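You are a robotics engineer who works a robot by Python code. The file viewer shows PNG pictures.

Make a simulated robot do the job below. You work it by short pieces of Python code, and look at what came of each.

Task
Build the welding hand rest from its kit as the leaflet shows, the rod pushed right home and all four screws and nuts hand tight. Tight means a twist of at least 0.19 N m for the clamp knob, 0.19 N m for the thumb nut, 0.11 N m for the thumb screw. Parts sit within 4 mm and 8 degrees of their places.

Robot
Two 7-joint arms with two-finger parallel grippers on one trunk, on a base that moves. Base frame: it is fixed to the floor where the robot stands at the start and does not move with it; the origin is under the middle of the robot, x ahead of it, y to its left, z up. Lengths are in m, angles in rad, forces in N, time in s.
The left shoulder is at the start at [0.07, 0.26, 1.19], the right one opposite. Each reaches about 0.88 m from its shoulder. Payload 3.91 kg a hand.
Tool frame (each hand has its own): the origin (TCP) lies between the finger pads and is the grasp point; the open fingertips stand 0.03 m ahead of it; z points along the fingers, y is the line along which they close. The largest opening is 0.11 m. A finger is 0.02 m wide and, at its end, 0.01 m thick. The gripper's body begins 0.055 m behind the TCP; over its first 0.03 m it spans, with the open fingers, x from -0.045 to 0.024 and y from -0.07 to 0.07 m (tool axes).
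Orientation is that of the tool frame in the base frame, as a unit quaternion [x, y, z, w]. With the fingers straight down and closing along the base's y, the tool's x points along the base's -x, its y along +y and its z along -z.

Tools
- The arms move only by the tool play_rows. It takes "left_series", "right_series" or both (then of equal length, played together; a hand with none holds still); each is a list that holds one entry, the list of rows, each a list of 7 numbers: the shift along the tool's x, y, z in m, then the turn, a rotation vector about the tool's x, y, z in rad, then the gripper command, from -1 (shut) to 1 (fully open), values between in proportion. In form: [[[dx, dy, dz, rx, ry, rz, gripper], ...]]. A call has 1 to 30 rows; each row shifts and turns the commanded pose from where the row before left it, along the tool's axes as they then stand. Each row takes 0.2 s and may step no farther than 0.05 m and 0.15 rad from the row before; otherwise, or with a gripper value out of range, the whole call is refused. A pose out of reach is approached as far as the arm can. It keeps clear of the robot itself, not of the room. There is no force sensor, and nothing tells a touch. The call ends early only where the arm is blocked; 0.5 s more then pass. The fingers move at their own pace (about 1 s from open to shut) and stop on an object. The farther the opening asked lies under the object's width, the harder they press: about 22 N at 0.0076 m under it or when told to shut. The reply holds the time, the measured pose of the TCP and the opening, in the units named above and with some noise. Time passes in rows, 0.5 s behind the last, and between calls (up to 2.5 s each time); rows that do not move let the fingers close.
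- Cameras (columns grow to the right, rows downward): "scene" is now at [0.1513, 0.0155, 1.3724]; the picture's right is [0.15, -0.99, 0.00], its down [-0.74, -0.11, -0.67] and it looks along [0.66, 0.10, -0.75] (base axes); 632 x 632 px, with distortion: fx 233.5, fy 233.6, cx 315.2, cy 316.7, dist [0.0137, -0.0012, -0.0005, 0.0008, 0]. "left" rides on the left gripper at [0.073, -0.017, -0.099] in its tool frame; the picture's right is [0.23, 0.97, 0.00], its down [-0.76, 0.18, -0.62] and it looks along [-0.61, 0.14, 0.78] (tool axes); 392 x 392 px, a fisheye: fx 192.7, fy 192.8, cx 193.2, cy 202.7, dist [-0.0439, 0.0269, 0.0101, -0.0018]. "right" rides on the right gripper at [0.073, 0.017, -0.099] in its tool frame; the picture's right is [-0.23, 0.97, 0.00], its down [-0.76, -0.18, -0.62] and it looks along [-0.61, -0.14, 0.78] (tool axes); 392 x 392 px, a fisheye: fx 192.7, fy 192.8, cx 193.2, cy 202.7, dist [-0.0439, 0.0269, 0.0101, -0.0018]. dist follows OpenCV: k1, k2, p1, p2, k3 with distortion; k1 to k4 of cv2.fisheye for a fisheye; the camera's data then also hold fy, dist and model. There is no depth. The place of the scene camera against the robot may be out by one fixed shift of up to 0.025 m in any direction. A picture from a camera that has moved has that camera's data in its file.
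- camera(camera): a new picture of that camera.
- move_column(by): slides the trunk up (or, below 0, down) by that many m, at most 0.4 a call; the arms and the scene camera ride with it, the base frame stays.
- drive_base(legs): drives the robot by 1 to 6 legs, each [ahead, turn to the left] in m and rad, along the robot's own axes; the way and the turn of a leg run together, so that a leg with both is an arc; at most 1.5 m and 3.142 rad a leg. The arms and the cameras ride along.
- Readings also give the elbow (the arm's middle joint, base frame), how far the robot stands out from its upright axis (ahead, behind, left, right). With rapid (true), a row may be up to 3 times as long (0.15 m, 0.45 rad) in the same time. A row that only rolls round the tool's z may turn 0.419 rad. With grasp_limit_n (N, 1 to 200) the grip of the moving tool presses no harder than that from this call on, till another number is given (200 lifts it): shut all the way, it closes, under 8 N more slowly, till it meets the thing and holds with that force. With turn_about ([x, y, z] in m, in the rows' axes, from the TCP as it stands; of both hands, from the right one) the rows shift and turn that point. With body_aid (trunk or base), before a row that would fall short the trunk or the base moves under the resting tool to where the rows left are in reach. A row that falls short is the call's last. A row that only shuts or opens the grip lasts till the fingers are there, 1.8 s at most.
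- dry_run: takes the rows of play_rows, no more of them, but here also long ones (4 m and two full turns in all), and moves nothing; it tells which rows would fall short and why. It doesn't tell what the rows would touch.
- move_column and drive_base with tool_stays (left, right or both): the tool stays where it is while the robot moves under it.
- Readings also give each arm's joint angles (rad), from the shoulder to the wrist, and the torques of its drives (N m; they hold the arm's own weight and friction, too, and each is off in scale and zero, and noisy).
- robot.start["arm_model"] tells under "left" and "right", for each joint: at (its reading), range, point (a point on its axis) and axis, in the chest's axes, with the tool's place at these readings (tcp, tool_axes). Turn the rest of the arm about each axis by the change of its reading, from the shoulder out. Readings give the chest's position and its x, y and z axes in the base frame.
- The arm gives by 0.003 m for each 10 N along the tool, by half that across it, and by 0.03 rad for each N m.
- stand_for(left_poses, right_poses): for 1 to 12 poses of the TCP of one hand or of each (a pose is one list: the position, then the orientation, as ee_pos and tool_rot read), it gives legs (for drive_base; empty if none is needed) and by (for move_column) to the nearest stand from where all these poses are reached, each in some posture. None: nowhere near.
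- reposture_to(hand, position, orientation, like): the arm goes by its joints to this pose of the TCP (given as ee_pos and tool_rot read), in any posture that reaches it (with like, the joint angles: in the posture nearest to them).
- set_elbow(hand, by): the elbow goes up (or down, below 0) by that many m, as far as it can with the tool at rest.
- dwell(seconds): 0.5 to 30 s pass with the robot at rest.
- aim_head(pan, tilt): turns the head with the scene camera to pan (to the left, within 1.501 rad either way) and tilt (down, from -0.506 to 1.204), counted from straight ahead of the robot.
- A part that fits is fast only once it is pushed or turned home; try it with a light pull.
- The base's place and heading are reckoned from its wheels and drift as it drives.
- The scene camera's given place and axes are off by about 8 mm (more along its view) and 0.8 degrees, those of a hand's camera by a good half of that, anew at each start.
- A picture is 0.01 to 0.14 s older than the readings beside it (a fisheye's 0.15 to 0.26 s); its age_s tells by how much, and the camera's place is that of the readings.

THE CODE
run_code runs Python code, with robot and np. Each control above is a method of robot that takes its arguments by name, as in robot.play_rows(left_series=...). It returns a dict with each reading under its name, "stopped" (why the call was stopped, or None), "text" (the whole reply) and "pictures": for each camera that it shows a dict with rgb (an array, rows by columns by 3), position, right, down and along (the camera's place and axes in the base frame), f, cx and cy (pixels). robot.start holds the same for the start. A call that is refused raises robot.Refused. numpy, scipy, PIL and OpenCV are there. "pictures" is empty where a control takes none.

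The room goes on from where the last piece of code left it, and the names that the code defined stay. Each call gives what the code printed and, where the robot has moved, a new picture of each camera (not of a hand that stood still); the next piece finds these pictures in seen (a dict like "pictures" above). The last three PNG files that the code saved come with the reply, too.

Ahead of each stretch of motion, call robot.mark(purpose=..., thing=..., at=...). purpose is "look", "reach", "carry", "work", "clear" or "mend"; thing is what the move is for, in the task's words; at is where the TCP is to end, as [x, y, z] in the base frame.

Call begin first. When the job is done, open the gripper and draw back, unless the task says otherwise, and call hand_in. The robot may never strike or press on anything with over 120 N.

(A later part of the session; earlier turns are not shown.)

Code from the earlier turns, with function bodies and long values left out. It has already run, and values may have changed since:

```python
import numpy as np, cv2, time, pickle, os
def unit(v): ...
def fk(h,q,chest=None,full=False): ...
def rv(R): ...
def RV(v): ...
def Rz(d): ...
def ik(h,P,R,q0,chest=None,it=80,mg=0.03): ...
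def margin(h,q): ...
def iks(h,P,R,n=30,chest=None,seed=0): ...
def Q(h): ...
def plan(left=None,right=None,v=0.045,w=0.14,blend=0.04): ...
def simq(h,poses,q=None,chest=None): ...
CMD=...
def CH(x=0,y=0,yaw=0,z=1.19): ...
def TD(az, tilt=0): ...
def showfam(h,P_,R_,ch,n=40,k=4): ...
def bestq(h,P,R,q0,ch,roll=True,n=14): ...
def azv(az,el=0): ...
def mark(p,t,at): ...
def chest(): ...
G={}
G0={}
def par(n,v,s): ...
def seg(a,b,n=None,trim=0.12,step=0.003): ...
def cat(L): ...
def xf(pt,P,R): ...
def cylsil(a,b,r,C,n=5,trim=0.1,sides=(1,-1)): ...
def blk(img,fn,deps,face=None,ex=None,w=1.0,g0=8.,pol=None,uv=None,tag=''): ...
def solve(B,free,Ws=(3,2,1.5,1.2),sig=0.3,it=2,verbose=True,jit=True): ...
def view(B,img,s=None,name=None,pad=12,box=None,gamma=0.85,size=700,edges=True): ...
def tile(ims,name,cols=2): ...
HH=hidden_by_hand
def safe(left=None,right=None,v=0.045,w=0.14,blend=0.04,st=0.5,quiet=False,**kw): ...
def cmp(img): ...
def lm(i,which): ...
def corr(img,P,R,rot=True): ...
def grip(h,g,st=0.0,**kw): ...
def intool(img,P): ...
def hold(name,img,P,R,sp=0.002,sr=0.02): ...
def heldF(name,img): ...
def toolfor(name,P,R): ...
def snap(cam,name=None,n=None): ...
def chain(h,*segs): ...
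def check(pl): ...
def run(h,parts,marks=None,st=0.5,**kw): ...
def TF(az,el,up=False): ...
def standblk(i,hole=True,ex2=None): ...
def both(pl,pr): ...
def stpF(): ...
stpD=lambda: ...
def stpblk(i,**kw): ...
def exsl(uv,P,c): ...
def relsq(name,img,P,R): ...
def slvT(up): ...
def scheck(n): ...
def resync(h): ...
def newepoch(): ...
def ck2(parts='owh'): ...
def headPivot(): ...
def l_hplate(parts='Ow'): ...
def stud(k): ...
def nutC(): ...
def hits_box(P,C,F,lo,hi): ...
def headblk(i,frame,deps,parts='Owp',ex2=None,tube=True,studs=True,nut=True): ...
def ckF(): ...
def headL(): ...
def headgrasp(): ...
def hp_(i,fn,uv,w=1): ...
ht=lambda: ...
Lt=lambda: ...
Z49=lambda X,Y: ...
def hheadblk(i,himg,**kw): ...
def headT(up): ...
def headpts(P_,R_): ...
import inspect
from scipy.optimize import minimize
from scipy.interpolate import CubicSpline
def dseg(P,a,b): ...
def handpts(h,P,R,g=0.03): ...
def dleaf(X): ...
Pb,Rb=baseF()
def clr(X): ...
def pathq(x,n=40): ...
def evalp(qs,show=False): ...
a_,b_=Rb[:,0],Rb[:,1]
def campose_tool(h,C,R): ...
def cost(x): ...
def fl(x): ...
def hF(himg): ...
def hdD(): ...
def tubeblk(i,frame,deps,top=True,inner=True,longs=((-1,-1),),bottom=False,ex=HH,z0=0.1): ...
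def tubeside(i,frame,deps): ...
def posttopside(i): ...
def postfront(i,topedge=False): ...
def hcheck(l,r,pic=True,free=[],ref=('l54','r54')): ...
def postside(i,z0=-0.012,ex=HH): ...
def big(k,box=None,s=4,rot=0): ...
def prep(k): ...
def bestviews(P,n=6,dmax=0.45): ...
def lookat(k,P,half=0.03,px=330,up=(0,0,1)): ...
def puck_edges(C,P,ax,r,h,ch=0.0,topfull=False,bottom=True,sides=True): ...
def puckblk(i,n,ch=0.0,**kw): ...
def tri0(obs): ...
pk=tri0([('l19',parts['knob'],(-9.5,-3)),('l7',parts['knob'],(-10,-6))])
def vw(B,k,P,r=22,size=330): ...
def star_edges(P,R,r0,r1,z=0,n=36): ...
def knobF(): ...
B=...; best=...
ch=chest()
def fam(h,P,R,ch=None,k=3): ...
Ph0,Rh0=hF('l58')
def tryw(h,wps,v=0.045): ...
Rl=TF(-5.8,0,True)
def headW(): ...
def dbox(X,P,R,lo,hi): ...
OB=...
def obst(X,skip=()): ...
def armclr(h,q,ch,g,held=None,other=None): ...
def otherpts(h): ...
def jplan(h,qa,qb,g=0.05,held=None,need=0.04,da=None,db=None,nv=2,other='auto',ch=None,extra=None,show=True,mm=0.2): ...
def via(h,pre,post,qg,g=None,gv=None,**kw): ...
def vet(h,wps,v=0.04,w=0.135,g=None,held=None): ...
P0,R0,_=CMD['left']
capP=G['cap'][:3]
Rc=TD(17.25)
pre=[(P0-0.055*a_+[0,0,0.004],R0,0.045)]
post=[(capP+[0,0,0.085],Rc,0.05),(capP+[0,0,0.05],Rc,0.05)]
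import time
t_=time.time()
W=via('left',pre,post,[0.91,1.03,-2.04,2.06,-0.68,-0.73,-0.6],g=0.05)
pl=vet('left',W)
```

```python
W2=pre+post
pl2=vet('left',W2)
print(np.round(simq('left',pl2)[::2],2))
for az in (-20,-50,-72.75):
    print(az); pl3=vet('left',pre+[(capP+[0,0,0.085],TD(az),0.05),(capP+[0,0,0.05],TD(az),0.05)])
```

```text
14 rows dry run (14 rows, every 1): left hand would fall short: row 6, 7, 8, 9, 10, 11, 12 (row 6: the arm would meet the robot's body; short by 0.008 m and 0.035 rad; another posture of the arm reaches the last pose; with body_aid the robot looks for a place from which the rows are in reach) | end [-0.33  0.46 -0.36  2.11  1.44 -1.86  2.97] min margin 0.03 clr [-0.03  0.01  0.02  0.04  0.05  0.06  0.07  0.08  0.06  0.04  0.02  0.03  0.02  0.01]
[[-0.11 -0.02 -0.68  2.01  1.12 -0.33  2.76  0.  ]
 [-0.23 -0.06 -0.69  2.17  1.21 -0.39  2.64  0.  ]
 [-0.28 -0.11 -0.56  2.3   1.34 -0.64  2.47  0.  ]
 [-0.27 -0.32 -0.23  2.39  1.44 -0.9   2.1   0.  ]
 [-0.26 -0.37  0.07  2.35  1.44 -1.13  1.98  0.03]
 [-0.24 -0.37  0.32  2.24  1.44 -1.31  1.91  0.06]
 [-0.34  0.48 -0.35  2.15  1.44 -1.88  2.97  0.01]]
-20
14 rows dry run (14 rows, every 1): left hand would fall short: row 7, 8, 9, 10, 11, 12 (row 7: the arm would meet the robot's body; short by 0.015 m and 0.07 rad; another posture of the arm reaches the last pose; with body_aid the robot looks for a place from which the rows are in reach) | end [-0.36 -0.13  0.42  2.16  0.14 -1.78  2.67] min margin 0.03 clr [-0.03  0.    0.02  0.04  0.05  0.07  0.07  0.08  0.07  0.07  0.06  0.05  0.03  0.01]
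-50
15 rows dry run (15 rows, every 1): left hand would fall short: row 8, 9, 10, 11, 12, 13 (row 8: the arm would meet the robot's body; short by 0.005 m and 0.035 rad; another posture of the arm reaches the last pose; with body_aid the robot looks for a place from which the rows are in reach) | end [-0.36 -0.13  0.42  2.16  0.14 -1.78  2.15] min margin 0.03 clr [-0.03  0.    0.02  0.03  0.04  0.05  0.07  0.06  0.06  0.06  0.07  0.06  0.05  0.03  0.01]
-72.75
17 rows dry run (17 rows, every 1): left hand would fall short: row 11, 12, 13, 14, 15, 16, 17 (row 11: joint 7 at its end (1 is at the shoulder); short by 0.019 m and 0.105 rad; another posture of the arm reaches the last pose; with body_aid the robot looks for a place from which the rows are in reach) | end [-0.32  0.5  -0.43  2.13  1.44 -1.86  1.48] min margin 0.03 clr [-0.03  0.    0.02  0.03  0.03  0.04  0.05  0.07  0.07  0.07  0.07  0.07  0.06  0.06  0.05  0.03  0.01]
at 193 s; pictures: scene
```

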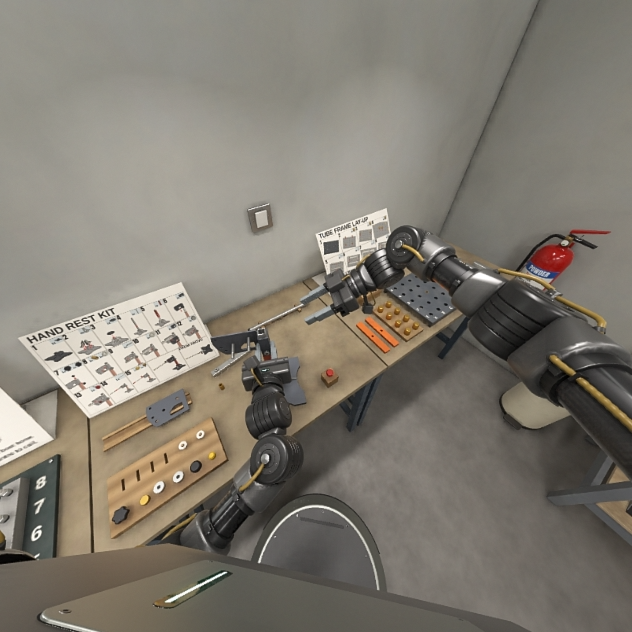

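```python
def slerpP(Pa,Ra,Pb_,Rb_,n):
    w=rv(Ra.T@Rb_); return [(Pa+(Pb_-Pa)*t,Ra@RV(w*t),0.05) for t in np.linspace(0,1,n+1)[1:]]
Ru=TF(-5.8,0,False)
Hs=[Ph0+Rb@np.array(x) for x in [(-0.115,0.0395,0.062),(-0.06,0,0.019),(-0.115,0,0.019),(-0.115,0.12,0.076)]]
Ds={'knob':(0.321,0.389,0.875),'cap':(0.372,0.222,0.875),'washA':(0.437,0.258,0.875),'spacer':(0.6,0.135,0.86),'cheek':(0.59,0.33,0.86)}
def evalstand(x,y,yaw,z,show=False):
    ch=CH(x,y,yaw,z); out={}
    qs=[]
    for g in ([0.4,0.9,-1.2,2.2,0.2,0.9,0.9],[-0.2,0.3,-0.8,2.0,1.0,0.0,0.0]):
        q,e=ik('left',Hs[0],Ru,np.array(g,float),ch)
        if e<1e-3: qs.append(bestq('left',Hs[0],Ru,q,ch,roll=False))
    if not qs: return None
    q,m=max(qs,key=lambda t:t[1]); out['H']=m; res=[m]
    for P in Hs[1:]:
        s=simq('left',slerpP(Hs[0],Ru,P,Ru,4),q,ch); res.append(min(margin('left',t[:7]).min()-10*t[7] for t in s))
    for n,P in Ds.items():
        P=np.array(P); Rd=TD(174); up=P+[0,0,0.06]
        s=simq('left',slerpP(Hs[0],Ru,up,Rd,10)+slerpP(up,Rd,P,Rd,2),q,ch); res.append(min(margin('left',t[:7]).min()-10*t[7] for t in s))
        if show: print(n,np.round(s[-1],2))
    return np.array(res),q
t_=time.time(); R_=[]
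for yaw in (-26,-12):
  for back in (0,0.1,0.2):
    for z in (1.05,1.2,1.35):
        p=np.array([0.001,0.001])-back*azv(yaw)[:2]
        o=evalstand(p[0],p[1],np.radians(yaw) if CH(0,0,1,1)[1][0,0]<0.9 else yaw,z)
        print(yaw,back,z,None if o is None else (np.round(o[0],2),np.round(o[1],2)))
print(time.time()-t_)
```

```text
-26 0 1.05 None
-26 0 1.2 None
-26 0 1.35 (array([ 0.13,  0.12,  0.1 , -0.07, -0.69, -0.56, -0.41, -0.77, -0.13]), array([-0.5 , -0.26, -0.44,  2.38,  0.58, -0.11, -0.59]))
-26 0.1 1.05 None
-26 0.1 1.2 None
-26 0.1 1.35 (array([ 0.34,  0.36,  0.36,  0.17, -0.41, -1.43, -0.94, -0.31, -0.24]), array([-0.03,  0.  , -0.7 ,  2.17,  1.12, -0.26, -0.52]))
-26 0.2 1.05 (array([ 0.03,  0.08,  0.01,  0.05, -2.26, -2.21, -2.45, -0.72, -1.06]), array([ 1.49,  0.6 , -1.33,  2.23, -0.05, -1.97,  1.41]))
-26 0.2 1.2 (array([ 0.21,  0.23,  0.21,  0.17, -1.99, -1.86, -1.44, -0.59, -0.56]), array([ 0.43, -0.19, -0.52,  2.15,  1.24, -0.59, -0.93]))
-26 0.2 1.35 (array([ 0.41,  0.36,  0.34,  0.41, -0.71, -0.85, -0.49,  0.15,  0.28]), array([ 0.21,  0.01, -0.63,  1.88,  1.06, -0.36, -0.34]))
-12 0 1.05 None
-12 0 1.2 None
-12 0 1.35 (array([ 0.27,  0.28,  0.28,  0.09, -0.46, -1.4 , -1.42, -0.74, -0.56]), array([-0.08,  0.04, -1.04,  2.24,  1.19, -0.2 , -0.57]))
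-12 0.1 1.05 None
-12 0.1 1.2 (array([ 0.12,  0.16,  0.14,  0.03, -1.24, -2.44, -2.08, -1.04, -1.  ]), array([ 0.32, -0.28, -0.78,  2.31,  1.31, -0.6 , -1.06]))
-12 0.1 1.35 (array([ 0.4 ,  0.34,  0.34,  0.33, -0.44, -1.39, -1.04, -0.16,  0.2 ]), array([ 0.11, -0.  , -0.85,  2.01,  1.05, -0.35, -0.4 ]))
-12 0.2 1.05 None
-12 0.2 1.2 (array([ 0.28,  0.28,  0.25,  0.29, -1.59, -1.69, -1.23, -0.29, -0.4 ]), array([ 0.55, -0.12, -0.74,  1.96,  1.18, -0.72, -0.62]))
-12 0.2 1.35 (array([ 0.44,  0.34,  0.35,  0.48, -0.31, -0.19,  0.03, -0.18, -0.05]), array([ 0.37,  0.04, -0.85,  1.71,  1.  , -0.45, -0.13]))
37.85901236534119
at 193 s; pictures: none, as the robot has not moved
```

```python
def totrot(pl,h='left'):
    Rs_=[CMD[h][1]]+[p[1] for p in pl]; Ps_=[CMD[h][0]]+[p[0] for p in pl]
    r=[np.linalg.norm(rv(Rs_[i].T@Rs_[i+1])) for i in range(len(pl))]; d=np.linalg.norm(np.diff(Ps_,axis=0),axis=1); return np.round(r,2),np.round(d*1000)
print(totrot(pl))
JW=dict(q=0.06,p=14,r=0.25)
def jplan(h,qa,qb,g=0.05,held=None,need=0.04,da=None,db=None,nv=2,other='auto',ch=None,extra=None,show=True,mm=0.2):
    ch=ch or chest(); other=otherpts(h) if isinstance(other,str) else other
    N=16; t=np.linspace(0,1,N)
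    ca=armclr(h,qa,ch,g,held,other)[0]; cb=armclr(h,qb,ch,g,held,other)[0]
    nd=np.minimum(need,np.minimum(ca+0.35*t,cb+0.35*(1-t)))
    ma=np.minimum(np.minimum(margin(h,qa),margin(h,qb)),mm)
    def basis(n): return CubicSpline(np.linspace(0,1,nv+2),np.eye(nv+2),bc_type='natural')(np.linspace(0,1,n))
    Bm=basis(N)
    from scipy.optimize import least_squares
    def resid(x):
        qs=Bm@np.vstack([qa,x.reshape(-1,7),qb]); E=[armclr(h,q,ch,g,held,other) for q in qs]; c=np.array([e[0] for e in E]); Ps=np.array([e[1] for e in E])
        dR=np.diff(np.array([e[2] for e in E]),axis=0)/1.414; m=np.array([margin(h,q) for q in qs]); dP=np.diff(Ps,axis=0); s=np.sqrt(N-1)
        r=[70*np.maximum(nd-c,0),15*np.maximum(ma-m,0).ravel(),s*np.sqrt(JW['q'])*np.diff(qs,axis=0).ravel(),s*np.sqrt(JW['p'])*dP.ravel(),s*np.sqrt(JW['r'])*dR.ravel()]
        if da is not None: r.append(0.6*(unit(dP[0])-da))
        if db is not None: r.append(0.6*(unit(dP[-1])-db))
        if extra: r.append(extra(qs,Ps))
        return np.concatenate(r)
    x0=np.vstack([qa+(qb-qa)*k/(nv+1) for k in range(1,nv+1)]).ravel()
    o=least_squares(resid,x0,max_nfev=25,diff_step=None,x_scale=0.3)
    qs=basis(17)@np.vstack([qa,o.x.reshape(-1,7),qb]); E=[armclr(h,q,ch,g,held,other) for q in qs]
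    if show:
        for q,e in list(zip(qs,E))[::2]: print('  ',np.round(q,2),'m %.2f clr %.3f'%(margin(h,q).min(),e[0]),np.round(e[1],3),np.round(e[2][:,2],2))
    return [(e[1],e[2]) for e in E]
Rc=TD(-72.75); post=[(capP+[0,0,0.085],Rc,0.05),(capP+[0,0,0.05],Rc,0.05)]
t_=time.time(); W=via('left',pre,post,[0.6,1.1,-1.5,2.2,-1.0,-0.73,1.6],g=0.05); print(time.time()-t_)
pl=vet('left',W,w=0.145); print(totrot(pl))
```

```text
(array([0.  , 0.03, 0.13, 0.13, 0.13, 0.13, 0.13, 0.13, 0.13, 0.13, 0.13, 0.13, 0.13, 0.13, 0.13, 0.13, 0.13, 0.13, 0.13, 0.13, 0.13, 0.13, 0.13, 0.13, 0.13,
       0.13, 0.13, 0.13, 0.13, 0.13, 0.13, 0.13, 0.13, 0.13, 0.13, 0.13, 0.13, 0.13, 0.13, 0.13, 0.13, 0.13, 0.06, 0.  ]), array([18., 32., 15.,  8., 10., 11., 11., 11., 11., 11., 10., 10.,  8.,  8.,  6.,  5.,  5.,  4.,  4.,  5.,  6.,  6.,  7.,  8.,  8., 10., 11., 11., 12., 12.,
       11., 11., 11.,  9.,  9.,  8.,  7.,  6.,  5.,  5.,  3.,  4., 21., 14.]))
   [-0.19 -0.04 -0.73  2.08  1.15 -0.26  2.71] m 0.29 clr 0.012 [ 0.475 -0.028  1.062] [ 0.97 -0.09 -0.23]
   [-0.21  0.27 -0.99  2.17  1.25 -0.33  2.89] m 0.11 clr 0.051 [ 0.433 -0.     1.037] [ 0.93 -0.28 -0.26]
   [-0.19  0.58 -1.2   2.24  1.25 -0.4   3.1 ] m -0.10 clr 0.084 [0.4   0.042 1.011] [ 0.82 -0.44 -0.36]
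   [-0.13  0.88 -1.31  2.29  1.04 -0.48  3.37] m -0.37 clr 0.099 [0.391 0.077 0.998] [ 0.66 -0.58 -0.47]
   [-0.    1.14 -1.32  2.31  0.62 -0.58  3.71] m -0.70 clr 0.099 [0.395 0.108 0.988] [ 0.46 -0.62 -0.63]
   [ 0.15  1.31 -1.29  2.31  0.1  -0.66  4.05] m -1.05 clr 0.083 [0.4   0.159 0.973] [ 0.29 -0.5  -0.82]
   [ 0.31  1.35 -1.29  2.3  -0.39 -0.71  4.35] m -1.35 clr 0.067 [0.394 0.204 0.959] [ 0.17 -0.31 -0.94]
   [ 0.46  1.27 -1.33  2.28 -0.81 -0.73  4.61] m -1.61 clr 0.053 [0.378 0.221 0.944] [ 0.06 -0.15 -0.99]
   [ 0.61  1.12 -1.4   2.26 -1.21 -0.74  4.85] m -1.85 clr 0.047 [0.372 0.222 0.937] [ 0. -0. -1.]
6.113778114318848
18 rows dry run (18 rows, every 1): left hand would fall short: row 6, 7, 8, 9, 10, 11, 12 (row 6: joint 7 at its end (1 is at the shoulder); short by 0.024 m and 0.122 rad; another posture of the arm reaches the last pose; with body_aid the robot looks for a place from which the rows are in reach) | end [-0.31 -0.23  0.57  2.16 -0.09 -1.78  1.8 ] min margin 0.03 clr [-0.03  0.    0.03  0.06  0.08  0.1   0.1   0.08  0.06  0.04  0.02  0.01  0.   -0.01  0.05  0.05  0.03  0.01]
(array([0.  , 0.01, 0.11, 0.13, 0.14, 0.14, 0.14, 0.14, 0.14, 0.14, 0.14, 0.14, 0.14, 0.14, 0.14, 0.14, 0.04, 0.  ]), array([17., 30., 37., 38., 36., 28., 19., 15., 16., 21., 25., 27., 25., 21., 16.,  7., 23., 13.]))
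at 193 s; pictures: scene
```

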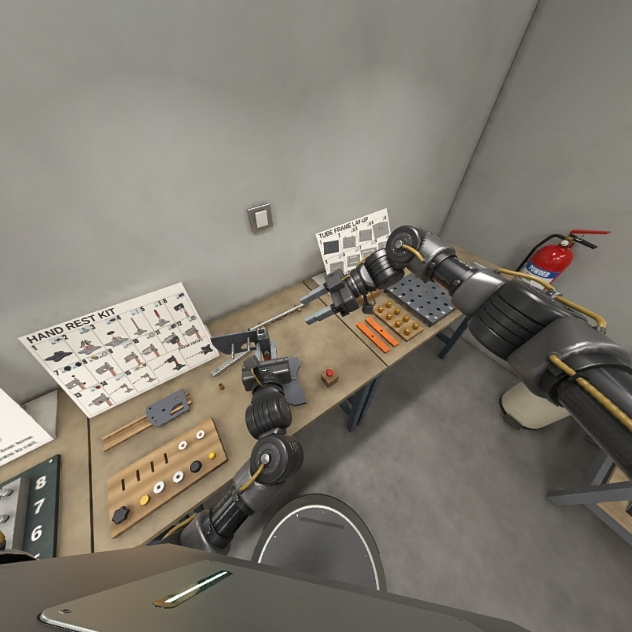

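```python
Rc=TD(160); post=[(capP+[0,0,0.085],Rc,0.04),(capP+[0,0,0.05],Rc,0.04)]
t_=time.time(); W=via('left',pre,post,[0.6,1.1,-1.5,2.2,-1.0,-0.73,2.6],g=0.05); print(time.time()-t_)
pl=vet('left',W,w=0.145); print(totrot(pl))
```

```text
[-0.19 -0.04 -0.73  2.08  1.15 -0.26  2.71] m 0.29 clr 0.012 [ 0.475 -0.028  1.062] [ 0.97 -0.09 -0.23]
   [-0.19  0.31 -1.04  2.15  1.25 -0.24  2.66] m 0.22 clr 0.052 [ 0.43  -0.004  1.047] [ 0.94 -0.31 -0.18]
   [-0.16  0.64 -1.3   2.22  1.24 -0.24  2.63] m 0.23 clr 0.085 [0.396 0.039 1.025] [ 0.82 -0.52 -0.23]
   [-0.06  0.95 -1.44  2.27  1.02 -0.28  2.63] m 0.25 clr 0.095 [0.386 0.072 1.015] [ 0.63 -0.69 -0.35]
   [ 0.11  1.2  -1.46  2.3   0.59 -0.37  2.65] m 0.21 clr 0.100 [0.389 0.098 1.006] [ 0.39 -0.75 -0.54]
   [ 0.29  1.35 -1.42  2.31  0.07 -0.48  2.68] m 0.20 clr 0.084 [0.392 0.144 0.991] [ 0.2  -0.61 -0.77]
   [ 0.43  1.37 -1.39  2.31 -0.41 -0.58  2.68] m 0.21 clr 0.070 [0.388 0.192 0.972] [ 0.09 -0.38 -0.92]
   [ 0.53  1.28 -1.38  2.29 -0.83 -0.66  2.66] m 0.23 clr 0.056 [0.376 0.217 0.951] [ 0.01 -0.17 -0.98]
   [ 0.6   1.12 -1.39  2.26 -1.21 -0.74  2.63] m 0.26 clr 0.047 [0.372 0.222 0.937] [ 0. -0. -1.]
3.354201555252075
27 rows dry ok | end [ 0.33  1.07 -1.11  2.14 -1.19 -0.78  2.44] min margin 0.18 clr [-0.03  0.01  0.03  0.04  0.06  0.07  0.08  0.09  0.09  0.1   0.1   0.1   0.1   0.1   0.1   0.09  0.09  0.08  0.08  0.07  0.07  0.06  0.05  0.05  0.05  0.03
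  0.01]
(array([0.  , 0.02, 0.14, 0.14, 0.14, 0.14, 0.14, 0.14, 0.14, 0.14, 0.14, 0.14, 0.14, 0.14, 0.14, 0.14, 0.14, 0.14, 0.14, 0.14, 0.14, 0.14, 0.14, 0.14, 0.14,
       0.06, 0.  ]), array([18., 32., 25., 21., 22., 23., 20., 17., 14.,  9.,  8.,  7.,  9., 10., 13., 15., 16., 18., 18., 17., 15., 12., 10.,  8.,  5., 22., 14.]))
at 193 s; pictures: scene
```

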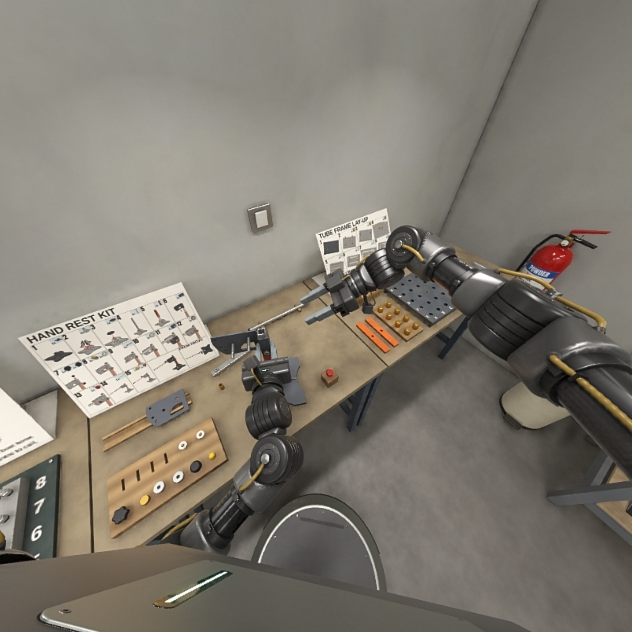

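```python
mark('clear','head',pre[0][0])
grip('left',0.042)
pl=plan(left=W,v=0.04,w=0.145)['left']
run('left',[pl[:3],pl[3:]],{1:('reach','black cap',capP+[0,0,0.02])})
snap('left','l59');snap('right','r59');snap('scene','s59')
B=lm('l59',['nutA','nutB','washA','washB'])+[puckblk('l59','cap',0.002),puckblk('l59','plug',0.002)]
tile([view(B,'l59',size=900),big('r59',s=2.3)],'a.png',2)
```

```text
left P [ 0.5302 -0.0332  1.0608] err mm [ 0.3 -0.   2.5] (read [-0.8 -1.4  1. ] ) rot err deg [ 0.08  0.18 -0.08] gap 0.042 
   q [-0.07 -0.02 -0.65  1.98  1.11 -0.36  2.78] tq [ 7.87 -2.27  0.79  8.15 -0.5   0.72 -0.05]
left P [0.3702 0.2235 0.9025] err mm [-2.1  1.5  0.6] (read [-0.4  1.1  0.9] ) rot err deg [-0.08 -0.08  0.35] gap 0.0399 
   q [ 0.32  1.07 -1.1   2.14 -1.19 -0.78  2.45] tq [ 7.56  9.62  6.64  5.31 -0.01  0.11 -0.01]
at 201 s; pictures: scene, left, a.png
```

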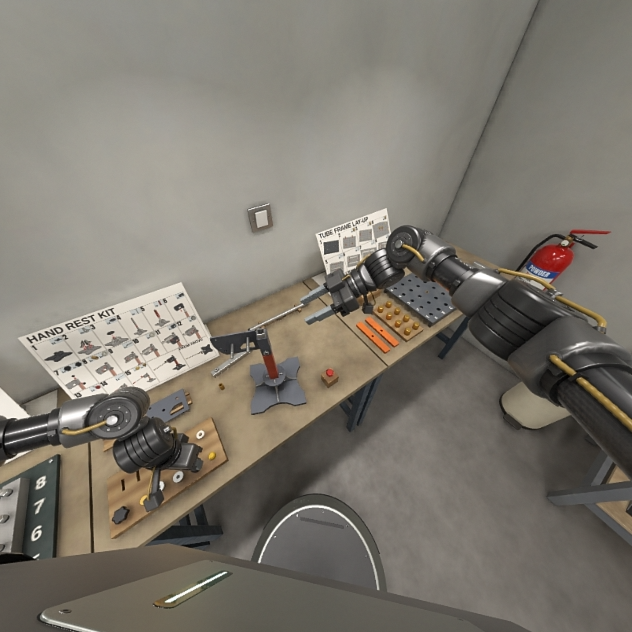

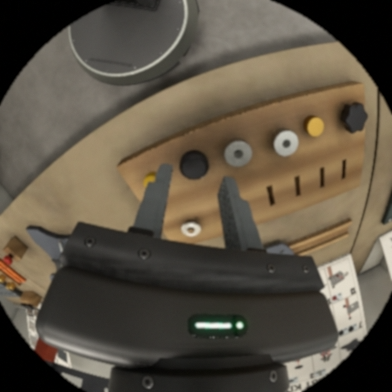

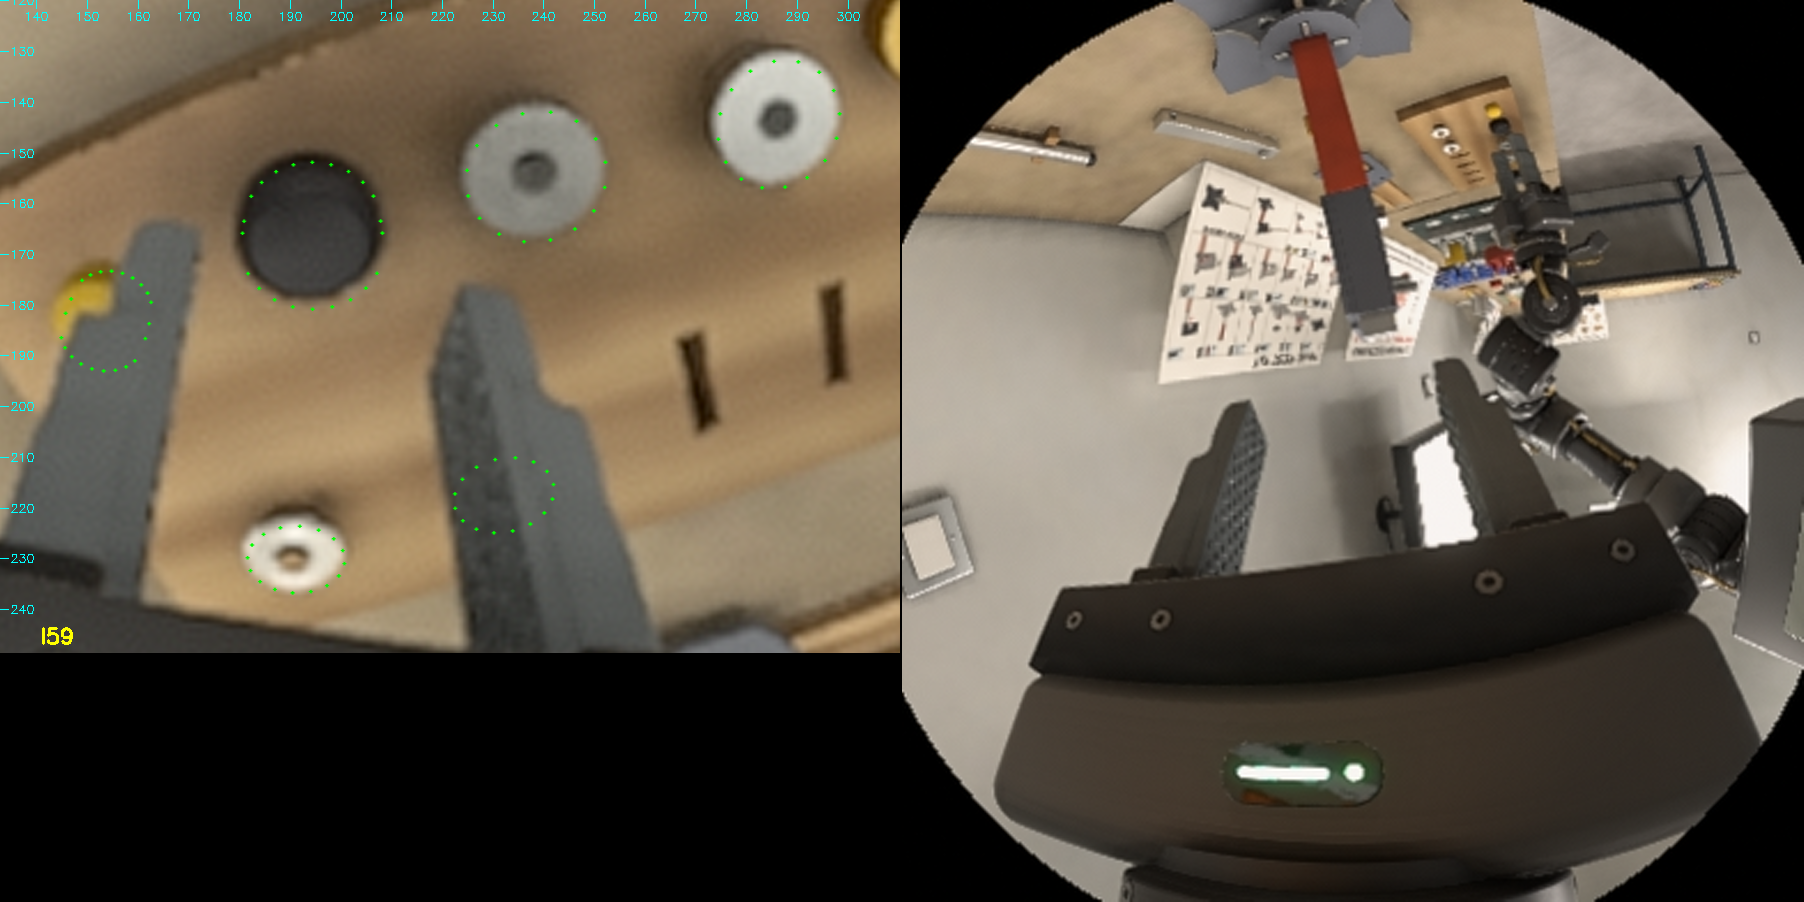

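```python
print(G['nutA'],G['nutB'],G['washA'],G['washB'],G['nutR'],G['washR'],G['zboard'])
old=('l7','l14','l19','l24','l5','l0')
BP=[puckblk(k,'cap',0.002) for k in old]+[puckblk(k,'tscr',topfull=True) for k in('l7','l6','l5')]+[blk(k,lambda c:star_edges(*knobF(),*G['knobS'][:2]),['knob','knobS'],ex=HH) for k in('l7','l14','l6','l19')]
for k in('l5','l6','l7','l14','l19'): BP+=lm(k,['nutA','nutB','washA','washB'])
Bn=lm('l59',['nutA','nutB','washB'])+[puckblk('l59','cap',0.002),puckblk('l59','tscr',topfull=True),blk('l59',lambda c:star_edges(*knobF(),*G['knobS'][:2]),['knob','knobS'],ex=HH)]
solve(Bn,['E4'],Ws=(3,2,1.2))
solve(BP+Bn,['E4','cap','capS','tscr','tscrS','knob','knobS','nutA','nutB','washB'],Ws=(1.5,1.2,1),jit=True)
print(G['j_l59']); cmp('l59')
tile([view(Bn,'l59',box=(170,90,380,250),size=1600)],'a.png',1)
print(intool('l59',G['cap']))
```

```text
[0.3513 0.3077 0.8544] [0.36   0.2623 0.854 ] [0.4367 0.2572 0.8504] [0.4514 0.2094 0.8503] [0.0125] [0.0112] [0.839]
E4         [ 0.89  0.9  -0.64  0.03 -0.02  0.09] +- [0.92 0.97 1.44 0.3  0.3  0.28]
  l59 nutA 16/16 0.27 | nutB 16/16 0.28 | washB 12/16 0.23 |  22/22 0.33 |  29/29 0.55 |  36/36 0.49
E4         [ 1.86  1.08  0.21 -0.    0.01  0.05] +- [1.17 1.38 3.02 0.3  0.3  0.28]
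cap        [372.64 222.53 852.17] +- [0.23 0.32 0.38]
capS       [12.86 11.77] +- [0.07 0.22]
tscr       [336.61 341.37 850.07] +- [0.36 0.19 0.46]
tscrS      [9.85 8.02] +- [0.06 0.2 ]
knob       [321.7  388.98 857.18 779.3 ] +- [0.47 0.23 0.5  7.02]
knobS      [14.26  1.59 10.  ] +- [0.06 0.06 3.  ]
nutA       [352.04 307.91 855.1 ] +- [0.31 0.22 0.42]
nutB       [360.73 262.64 854.81] +- [0.27 0.26 0.38]
washB      [451.41 210.03 850.83] +- [0.13 0.38 0.41]
[ 0.0001  0.      0.0004 -0.0002  0.0002  0.    ]
l59 vs cmd: seen [0.4 2.3 1.6] [-0.09 -0.07  0.28] | cam [-1.5  1.1  1.2] [-0.08 -0.08  0.27] | read [-0.4  1.1  0.9] [-0.02 -0.11  0.19] | fk [-1.9  0.8  2. ] [-0.14 -0.04  0.26]
[-0.0005 -0.0017  0.0513]
at 201 s; pictures: a.png
```

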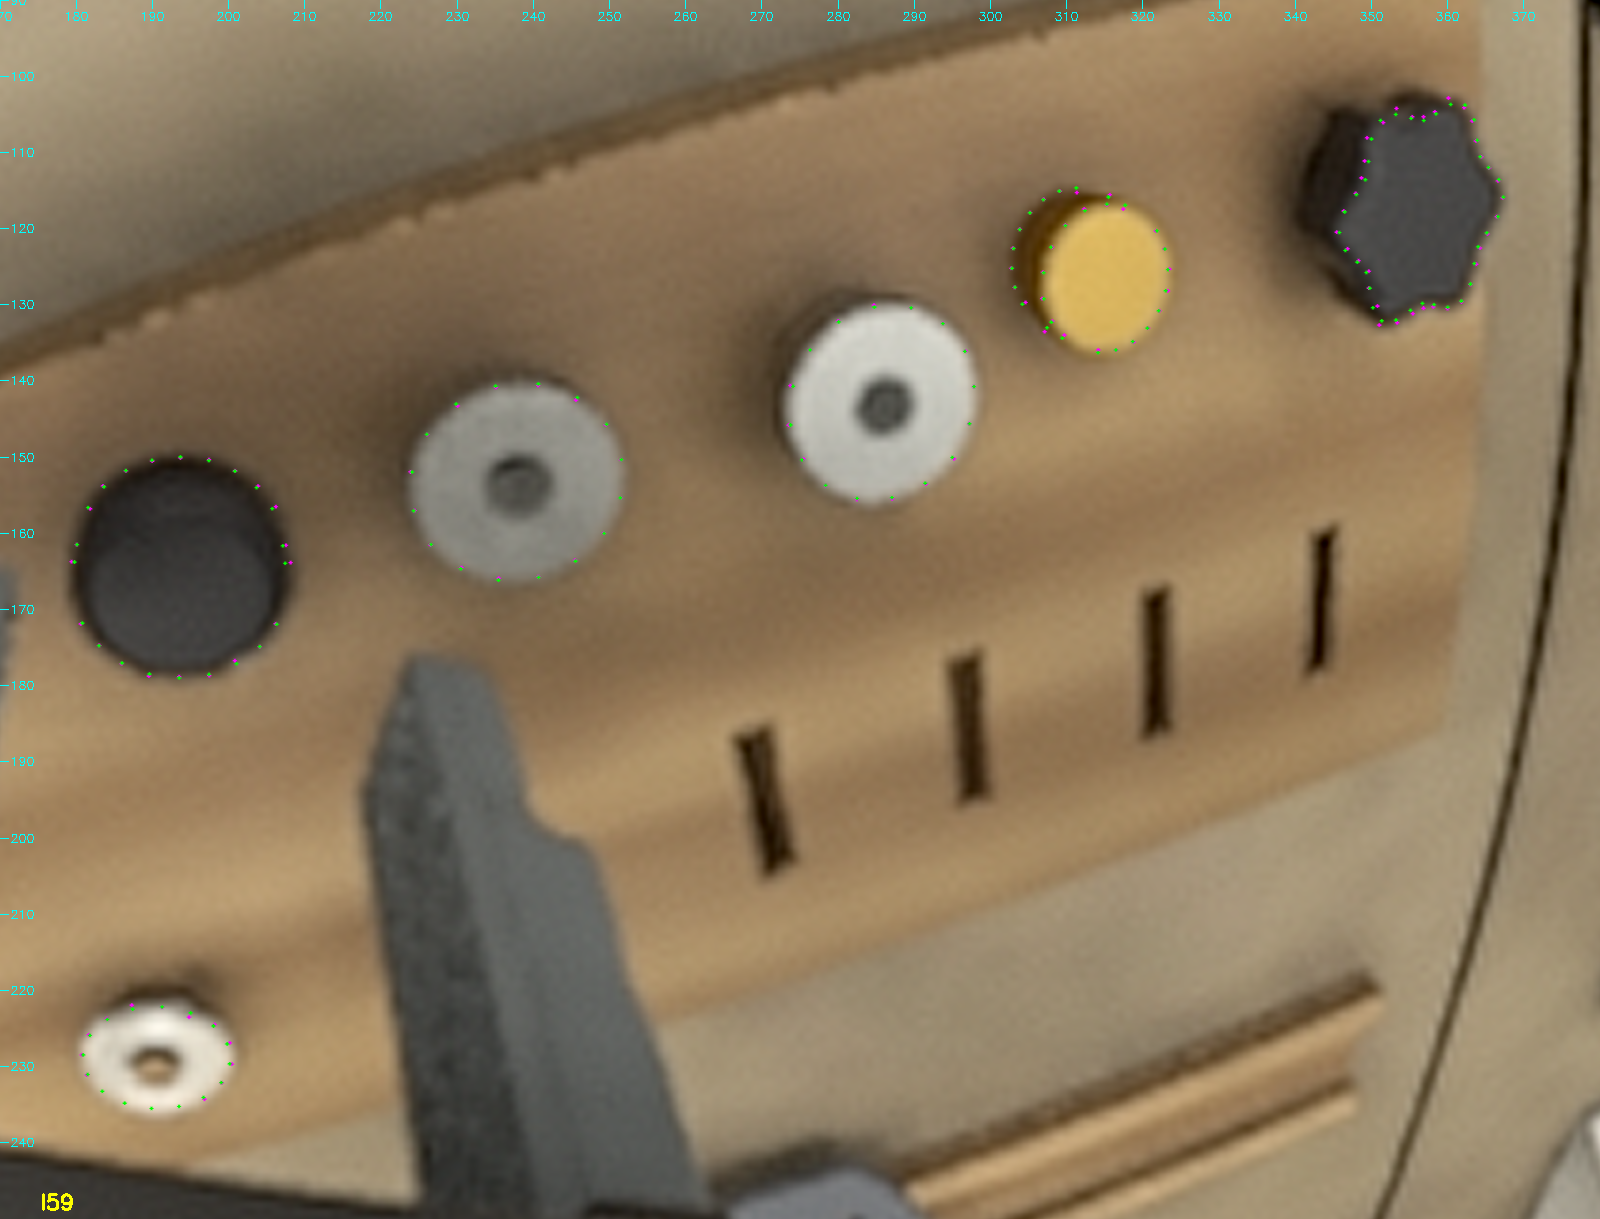

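```python
Pg=G['cap'][:3]+[0,0,0.0203]
P,R=corr('l59',Pg,Rc)[:2]
mark('reach','black cap',P)
safe(left=[(P+[0,0,0.012],R,0.038),(P,R,0.038)],v=0.015)
snap('left','l60')
Bn=lm('l60',['nutA','nutB','washB'])+[puckblk('l60','cap',0.002),puckblk('l60','tscr',topfull=True)]
G['j_l60']=G['j_l59'].copy(); solve(Bn,[],Ws=(2.5,1.5,1)); print(intool('l60',G['cap'])*1000)
tile([view(Bn,'l60',box=(130,100,340,260),size=1200)],'a.png',1)
```

```text
left P [0.3722 0.2215 0.8728] err mm [-0.   1.3  1.9] (read [0.8 1.3 1.8] ) rot err deg [-0.12 -0.07  0.07] gap 0.0382 
   q [ 0.3   1.04 -1.14  2.04 -1.06 -0.79  2.3 ] tq [ 7.7   9.4   6.46  5.17 -0.03  0.13 -0.03]
  l60 nutA 16/16 0.14 | nutB 16/16 0.20 | washB 0/16 0.00 |  22/22 0.36 |  29/29 0.30
[ 1.3305  0.1392 20.3527]
at 203 s; pictures: scene, left, a.png
```

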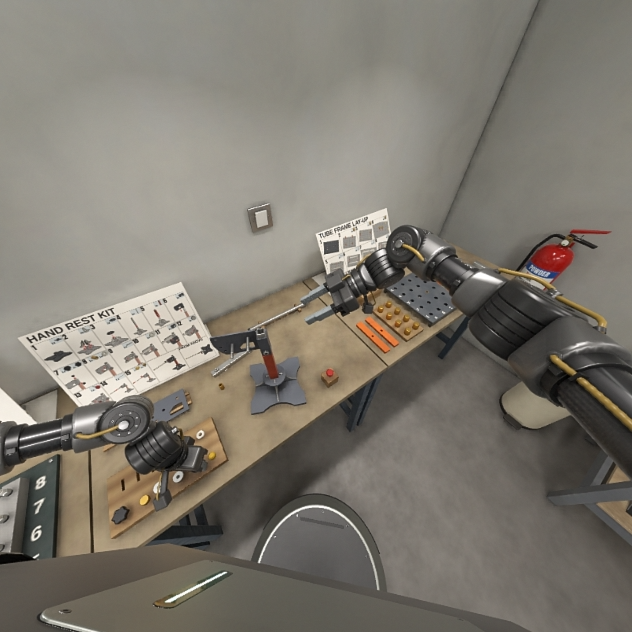

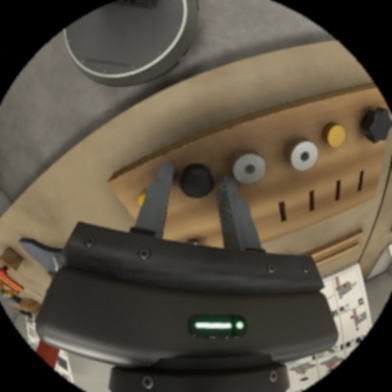

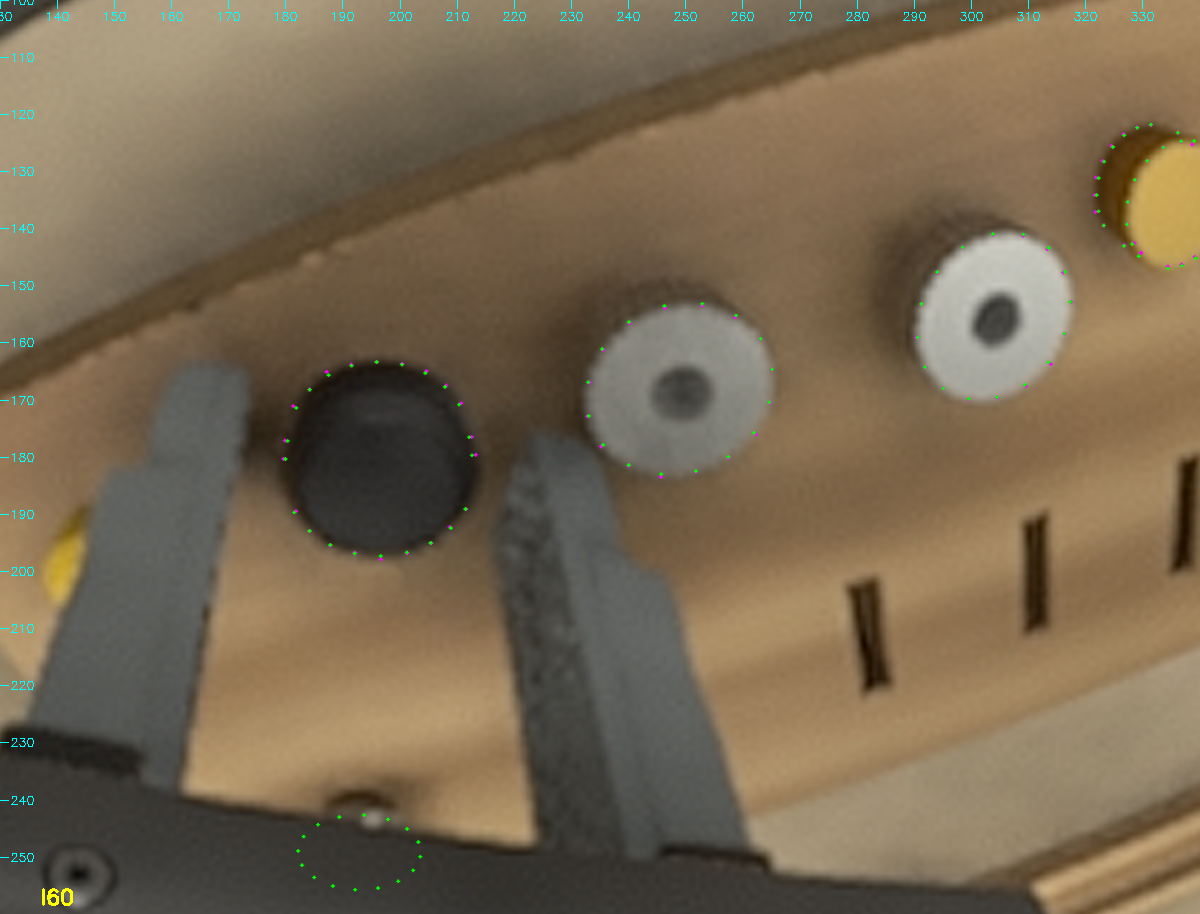

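```python
hold('hc','l60',G['cap'][:3].copy(),Rc)
Ps,Rs=stpF()
Rp=TD(137); Pp,Rp_=toolfor('hc',Ps+[0,0,0.0118+0.032],Rp); print(Pp)
P0,R0,_=CMD['left']
pre=[(P0+[0,0,0.035],R0,0.0)]
post=[(Pp+[0,0,0.02],Rp_,0.0),(Pp,Rp_,0.0)]
heldcap=np.array([[0,0,0.05]])
W=via('left',pre,post,[1.9,0.46,-2.06,1.84,-1.17,0.18,2.6],g=0.026,gv=0.0,held=heldcap,need=0.035)
sv=CMD['left']; CMD['left']=(sv[0],sv[1],0.0); pl=vet('left',W,w=0.145,held=heldcap); CMD['left']=sv
```

```text
[ 0.5546 -0.0363  1.1838]
   [ 0.36  1.07 -1.13  2.15 -1.21 -0.78  2.47] m 0.25 clr -0.004 [0.372 0.22  0.906] [-0.  0. -1.]
   [ 0.6   1.12 -1.26  2.23 -1.23 -0.62  2.52] m 0.23 clr 0.040 [0.395 0.202 0.949] [-0.03 -0.06 -1.  ]
   [ 0.86  1.15 -1.41  2.29 -1.25 -0.44  2.57] m 0.21 clr 0.085 [0.412 0.183 0.994] [-0.08 -0.11 -0.99]
   [ 1.18  1.12 -1.58  2.31 -1.27 -0.24  2.62] m 0.20 clr 0.066 [0.431 0.155 1.044] [-0.13 -0.14 -0.98]
   [ 1.54  1.03 -1.77  2.3  -1.27 -0.02  2.67] m 0.20 clr 0.048 [0.458 0.123 1.105] [-0.16 -0.13 -0.98]
   [ 1.85  0.9  -1.94  2.24 -1.25  0.17  2.7 ] m 0.22 clr 0.031 [0.486 0.096 1.165] [-0.14 -0.07 -0.99]
   [ 2.02  0.75 -2.06  2.14 -1.21  0.27  2.7 ] m 0.26 clr 0.042 [0.513 0.066 1.204] [-0.1  -0.02 -0.99]
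   [ 2.06  0.59 -2.13  2.01 -1.15  0.3   2.68] m 0.31 clr 0.047 [0.537 0.021 1.214] [-0.05  0.   -1.  ]
   [ 2.03  0.43 -2.16  1.86 -1.09  0.29  2.65] m 0.36 clr 0.003 [ 0.555 -0.036  1.204] [-0.  0. -1.]
15 rows dry ok | end [ 1.79  0.5  -1.82  1.81 -1.39  0.15  2.57] min margin 0.03 clr [-0.02  0.01  0.04  0.08  0.08  0.06  0.04  0.05  0.04  0.04  0.04  0.05  0.02 -0.   -0.02]
at 203 s; pictures: scene
```

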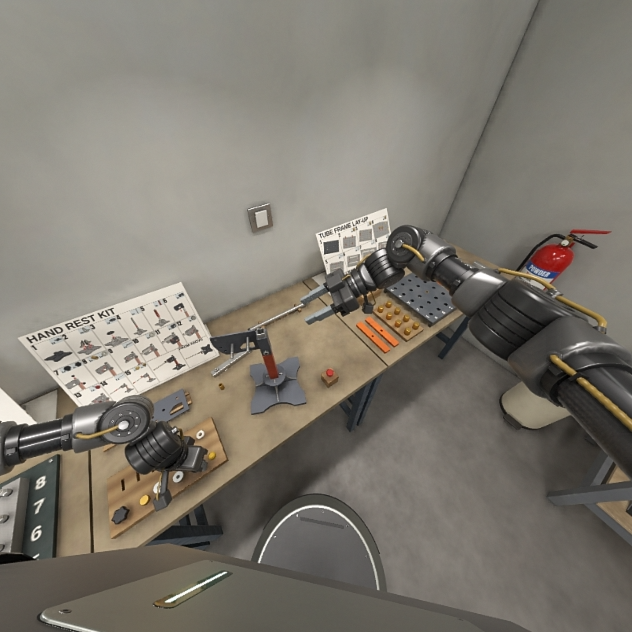

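```python
grip('left',0.0)
mark('carry','black cap',Pp)
W1=[(P0+[0,0,0.025],R0,0.0)]
parts_=chain('left',(W1,dict(v=0.014)),(W,dict(v=0.04,w=0.145)))
run('left',parts_)
snap('left','l61');snap('right','r61')
tile([big('l61',(130,100,280,250),6),big('r61',(150,100,280,230),7)],'a.png',2)
```

```text
left P [0.3725 0.2216 0.8726] err mm [0.3 1.4 1.7] (read [1.  1.4 1.6] ) rot err deg [-0.12 -0.06  0.07] gap 0.0266 
   q [ 0.3   1.04 -1.14  2.04 -1.06 -0.79  2.3 ] tq [ 7.95  9.11  6.76  5.19 -0.03  0.08  0.  ]
left P [ 0.556  -0.0365  1.1859] err mm [ 1.4 -0.2  2.2] (read [ 1.7 -0.4  2.7] ) rot err deg [0.14 0.01 0.09] gap 0.0264 
   q [ 1.93  0.46 -2.04  1.83 -1.2   0.23  2.61] tq [24.73  0.48 10.38 -1.79  0.    0.1  -0.01]
at 208 s; pictures: scene, left, a.png
```

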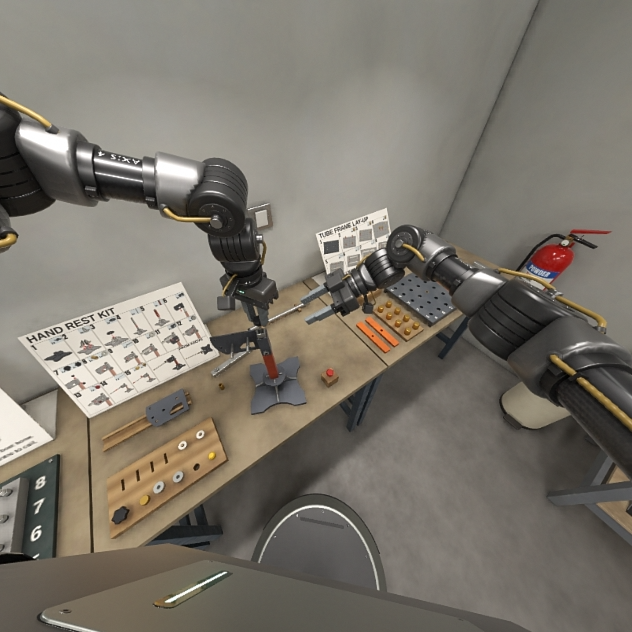

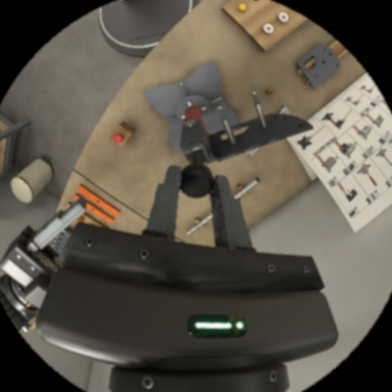

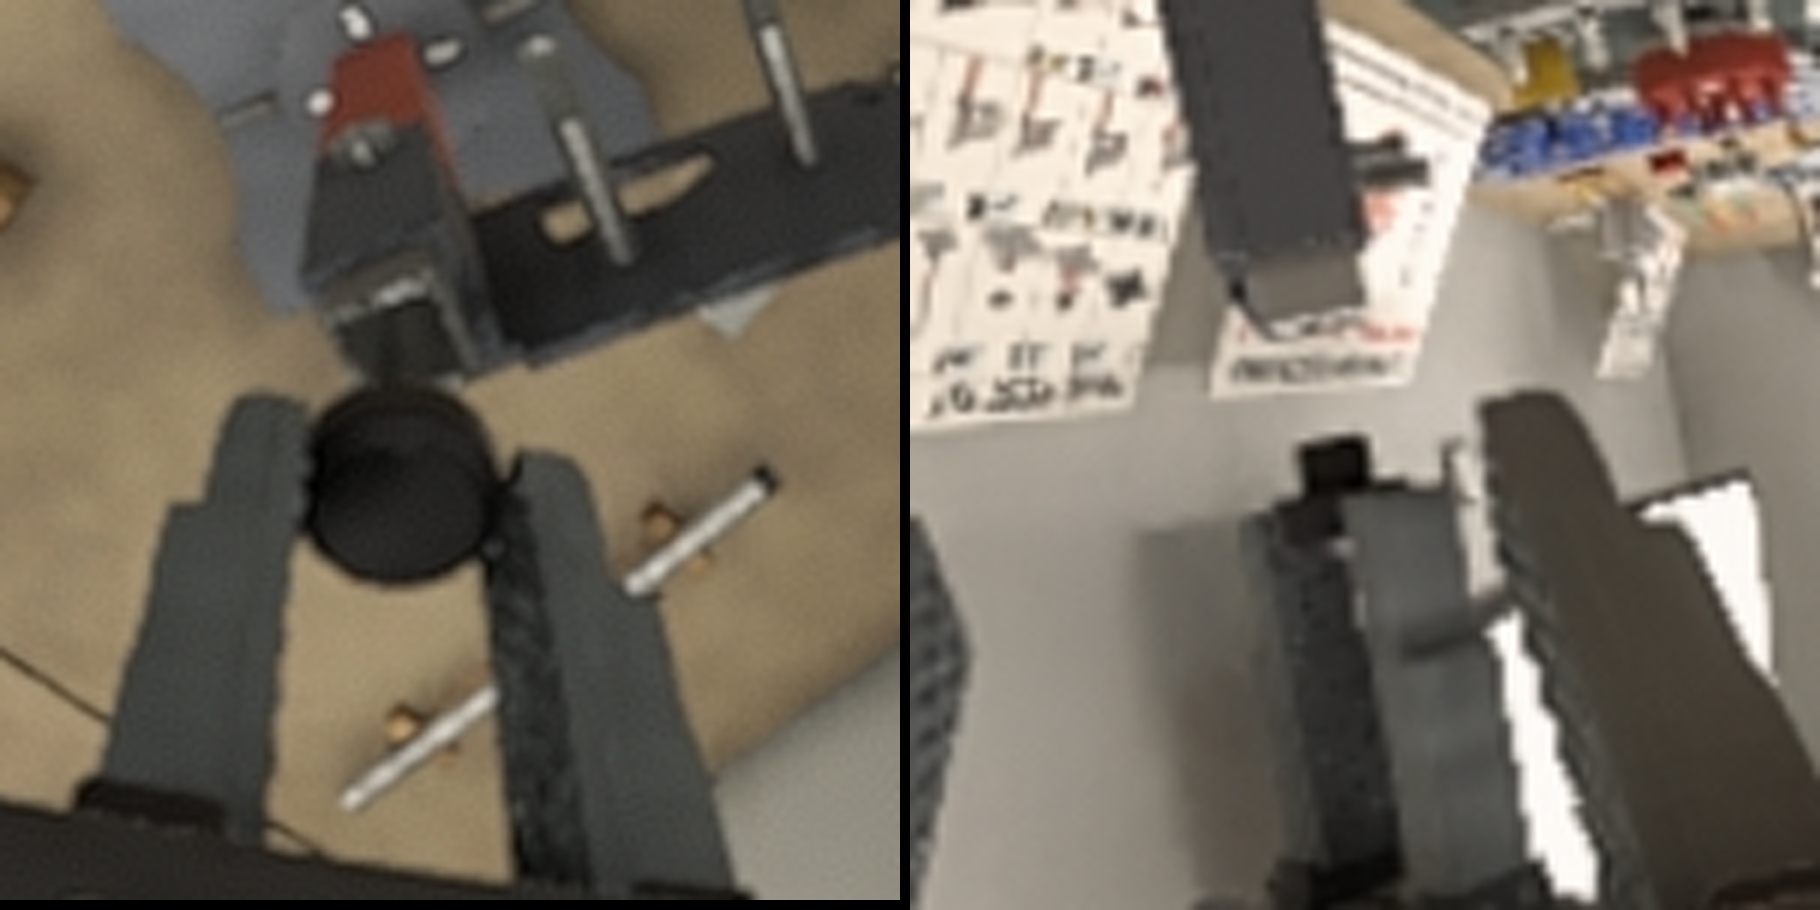

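```python
par('capP',np.array([0.0068,0.010]),np.array([0.001,0.003])); par('postI',np.array([0.0075]),np.array([0.001]))
def capL(l):
    def fn(c):
        P,R=heldF('hc',l); return puck_edges(c['_C'],P,-R[:,2],G['capS'][0],G['capS'][1],0.002,sides=False)
    return blk(l,fn,['hc','capS'],ex=HH)
def capR(r,l):
    def fn(c):
        P,R=heldF('hc',l); z=R[:,2]; a=P+z*G['capS'][1]; b=a+z*G['capP'][1]; e=unit(np.cross(z,c['_C']-b)); f=unit(np.cross(e,z))
        return cat([cylsil(a+z*0.001,b,G['capP'][0],c['_C'],4,0.15),seg(b-e*0.004,b+e*0.004,3,0.1)])
    return blk(r,fn,['hc','capS','capP','j_'+l],ex=HH)
def posttopL(l,edges=(0,1,2,3),outer=()):
    def fn(c):
        k=G['postI'][0]; h=-stpD()[0][0]; V=np.array([[-1,-1,0],[1,-1,0],[1,1,0],[-1,1,0]],float)
        return xf(cat([seg(V[i]*k,V[(i+1)%4]*k,4,0.2) for i in edges]+[seg(V[i]*h,V[(i+1)%4]*h,4,0.2) for i in outer]),*stpF())
    return blk(l,fn,['stp','postI','postW'],ex=HH)
def headside(r):
    def fn(c):
        h,L=G['hdS'][:2]; hb=h+G['hdB'][0]
        return xf(cat([seg([-h,-h,0.03],[-h,-h,L],8,0.1),seg([hb,-h,0],[hb,-h,0.07],10,0.05),seg([-h,-h,0],[hb,-h,0],6,0.1)]),*headW())
    return blk(r,fn,['hw','hdS','hdB'],ex=HH)
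def postR(r):
    def fn(c):
        h=-stpD()[0][0]; return xf(cat([seg([-h,-h,-0.013],[-h,-h,0],4,0.15),seg([-h,h,0],[h*0.5,h,0],4,0.15)]),*stpF())
    return blk(r,fn,['stp','postW'],ex=HH)
l,r='l61','r61'
B=[capL(l),capR(r,l),posttopL(l),headside(r),postR(r)]+fl(standblk(r,hole=False))+fl(standblk(l,hole=False))+fl(headblk(l,headW,['hw'],parts='Ow',tube=False,nut=False))
G['j_r61']=G['j_r58'].copy()
solve(B[3:],['hw'],Ws=(3,2,1.5,1))
tile([view(B,l,box=(140,60,330,220),size=1100),view(B,r,box=(170,70,260,190),size=880)],'a.png',2)
```

```text
hw         [ 555.09  -33.88 1027.15    1.54   -8.15   -8.84] +- [0.2  0.41 0.31 6.   2.65 2.29]
  r61  23/24 0.24 |  8/8 0.42 | plate 21/56 0.20 | collar 22/28 0.23
  l61 plate 34/56 0.48 | collar 18/28 0.41 | hplate 32/39 0.38 | studs 13/16 0.61
at 208 s; pictures: none, as the robot has not moved
```

```python
solve(B,['hw','hc','capP','postI'],Ws=(3,2,1.5,1))
def capoff(l):
    P,R=heldF('hc',l); tip=P+R[:,2]*(G['capS'][1]+G['capP'][1]); Ps,Rs=stpF(); d=(tip-Ps)@Rs*1000; print('tip in post frame',np.round(d,2),'tilt',np.round(np.degrees(R[:,2]@Rs)[:2],2)); return d
capoff(l); print(G['j_l61']*1e3,G['j_r61']*1e3)
tile([view(B,l,box=(160,100,260,210),size=950),view(B,r,box=(170,70,260,190),size=950)],'a.png',2)
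```

```text
hw         [ 554.83  -34.19 1027.32   -7.14   -1.03  -11.7 ] +- [0.19 0.34 0.29 5.3  2.56 2.05]
hc         [ 1.17  0.13 20.66  7.01 10.09  0.01] +- [ 0.3   0.21  0.43 18.56 16.63 20.  ]
capP       [ 6.86 10.37] +- [0.16 0.55]
postI      [6.52] +- [0.13]
  l61  16/18 0.23 |  13/16 0.25 | plate 32/56 0.46 | collar 18/28 0.35 | hplate 33/39 0.44 | studs 13/16 0.32
  r61  11/11 0.17 |  23/24 0.26 |  8/8 0.41 | plate 21/56 0.20 | collar 22/28 0.23
tip in post frame [ 2.66  0.02 23.96] tilt [-0.63  0.15]
[-1.0992 -0.9919 -0.0429  0.024  -0.1428 -0.3048] [-1.4138 -1.8245 -0.7702 -1.7173  0.5721  0.4553]
at 208 s; pictures: a.png
```

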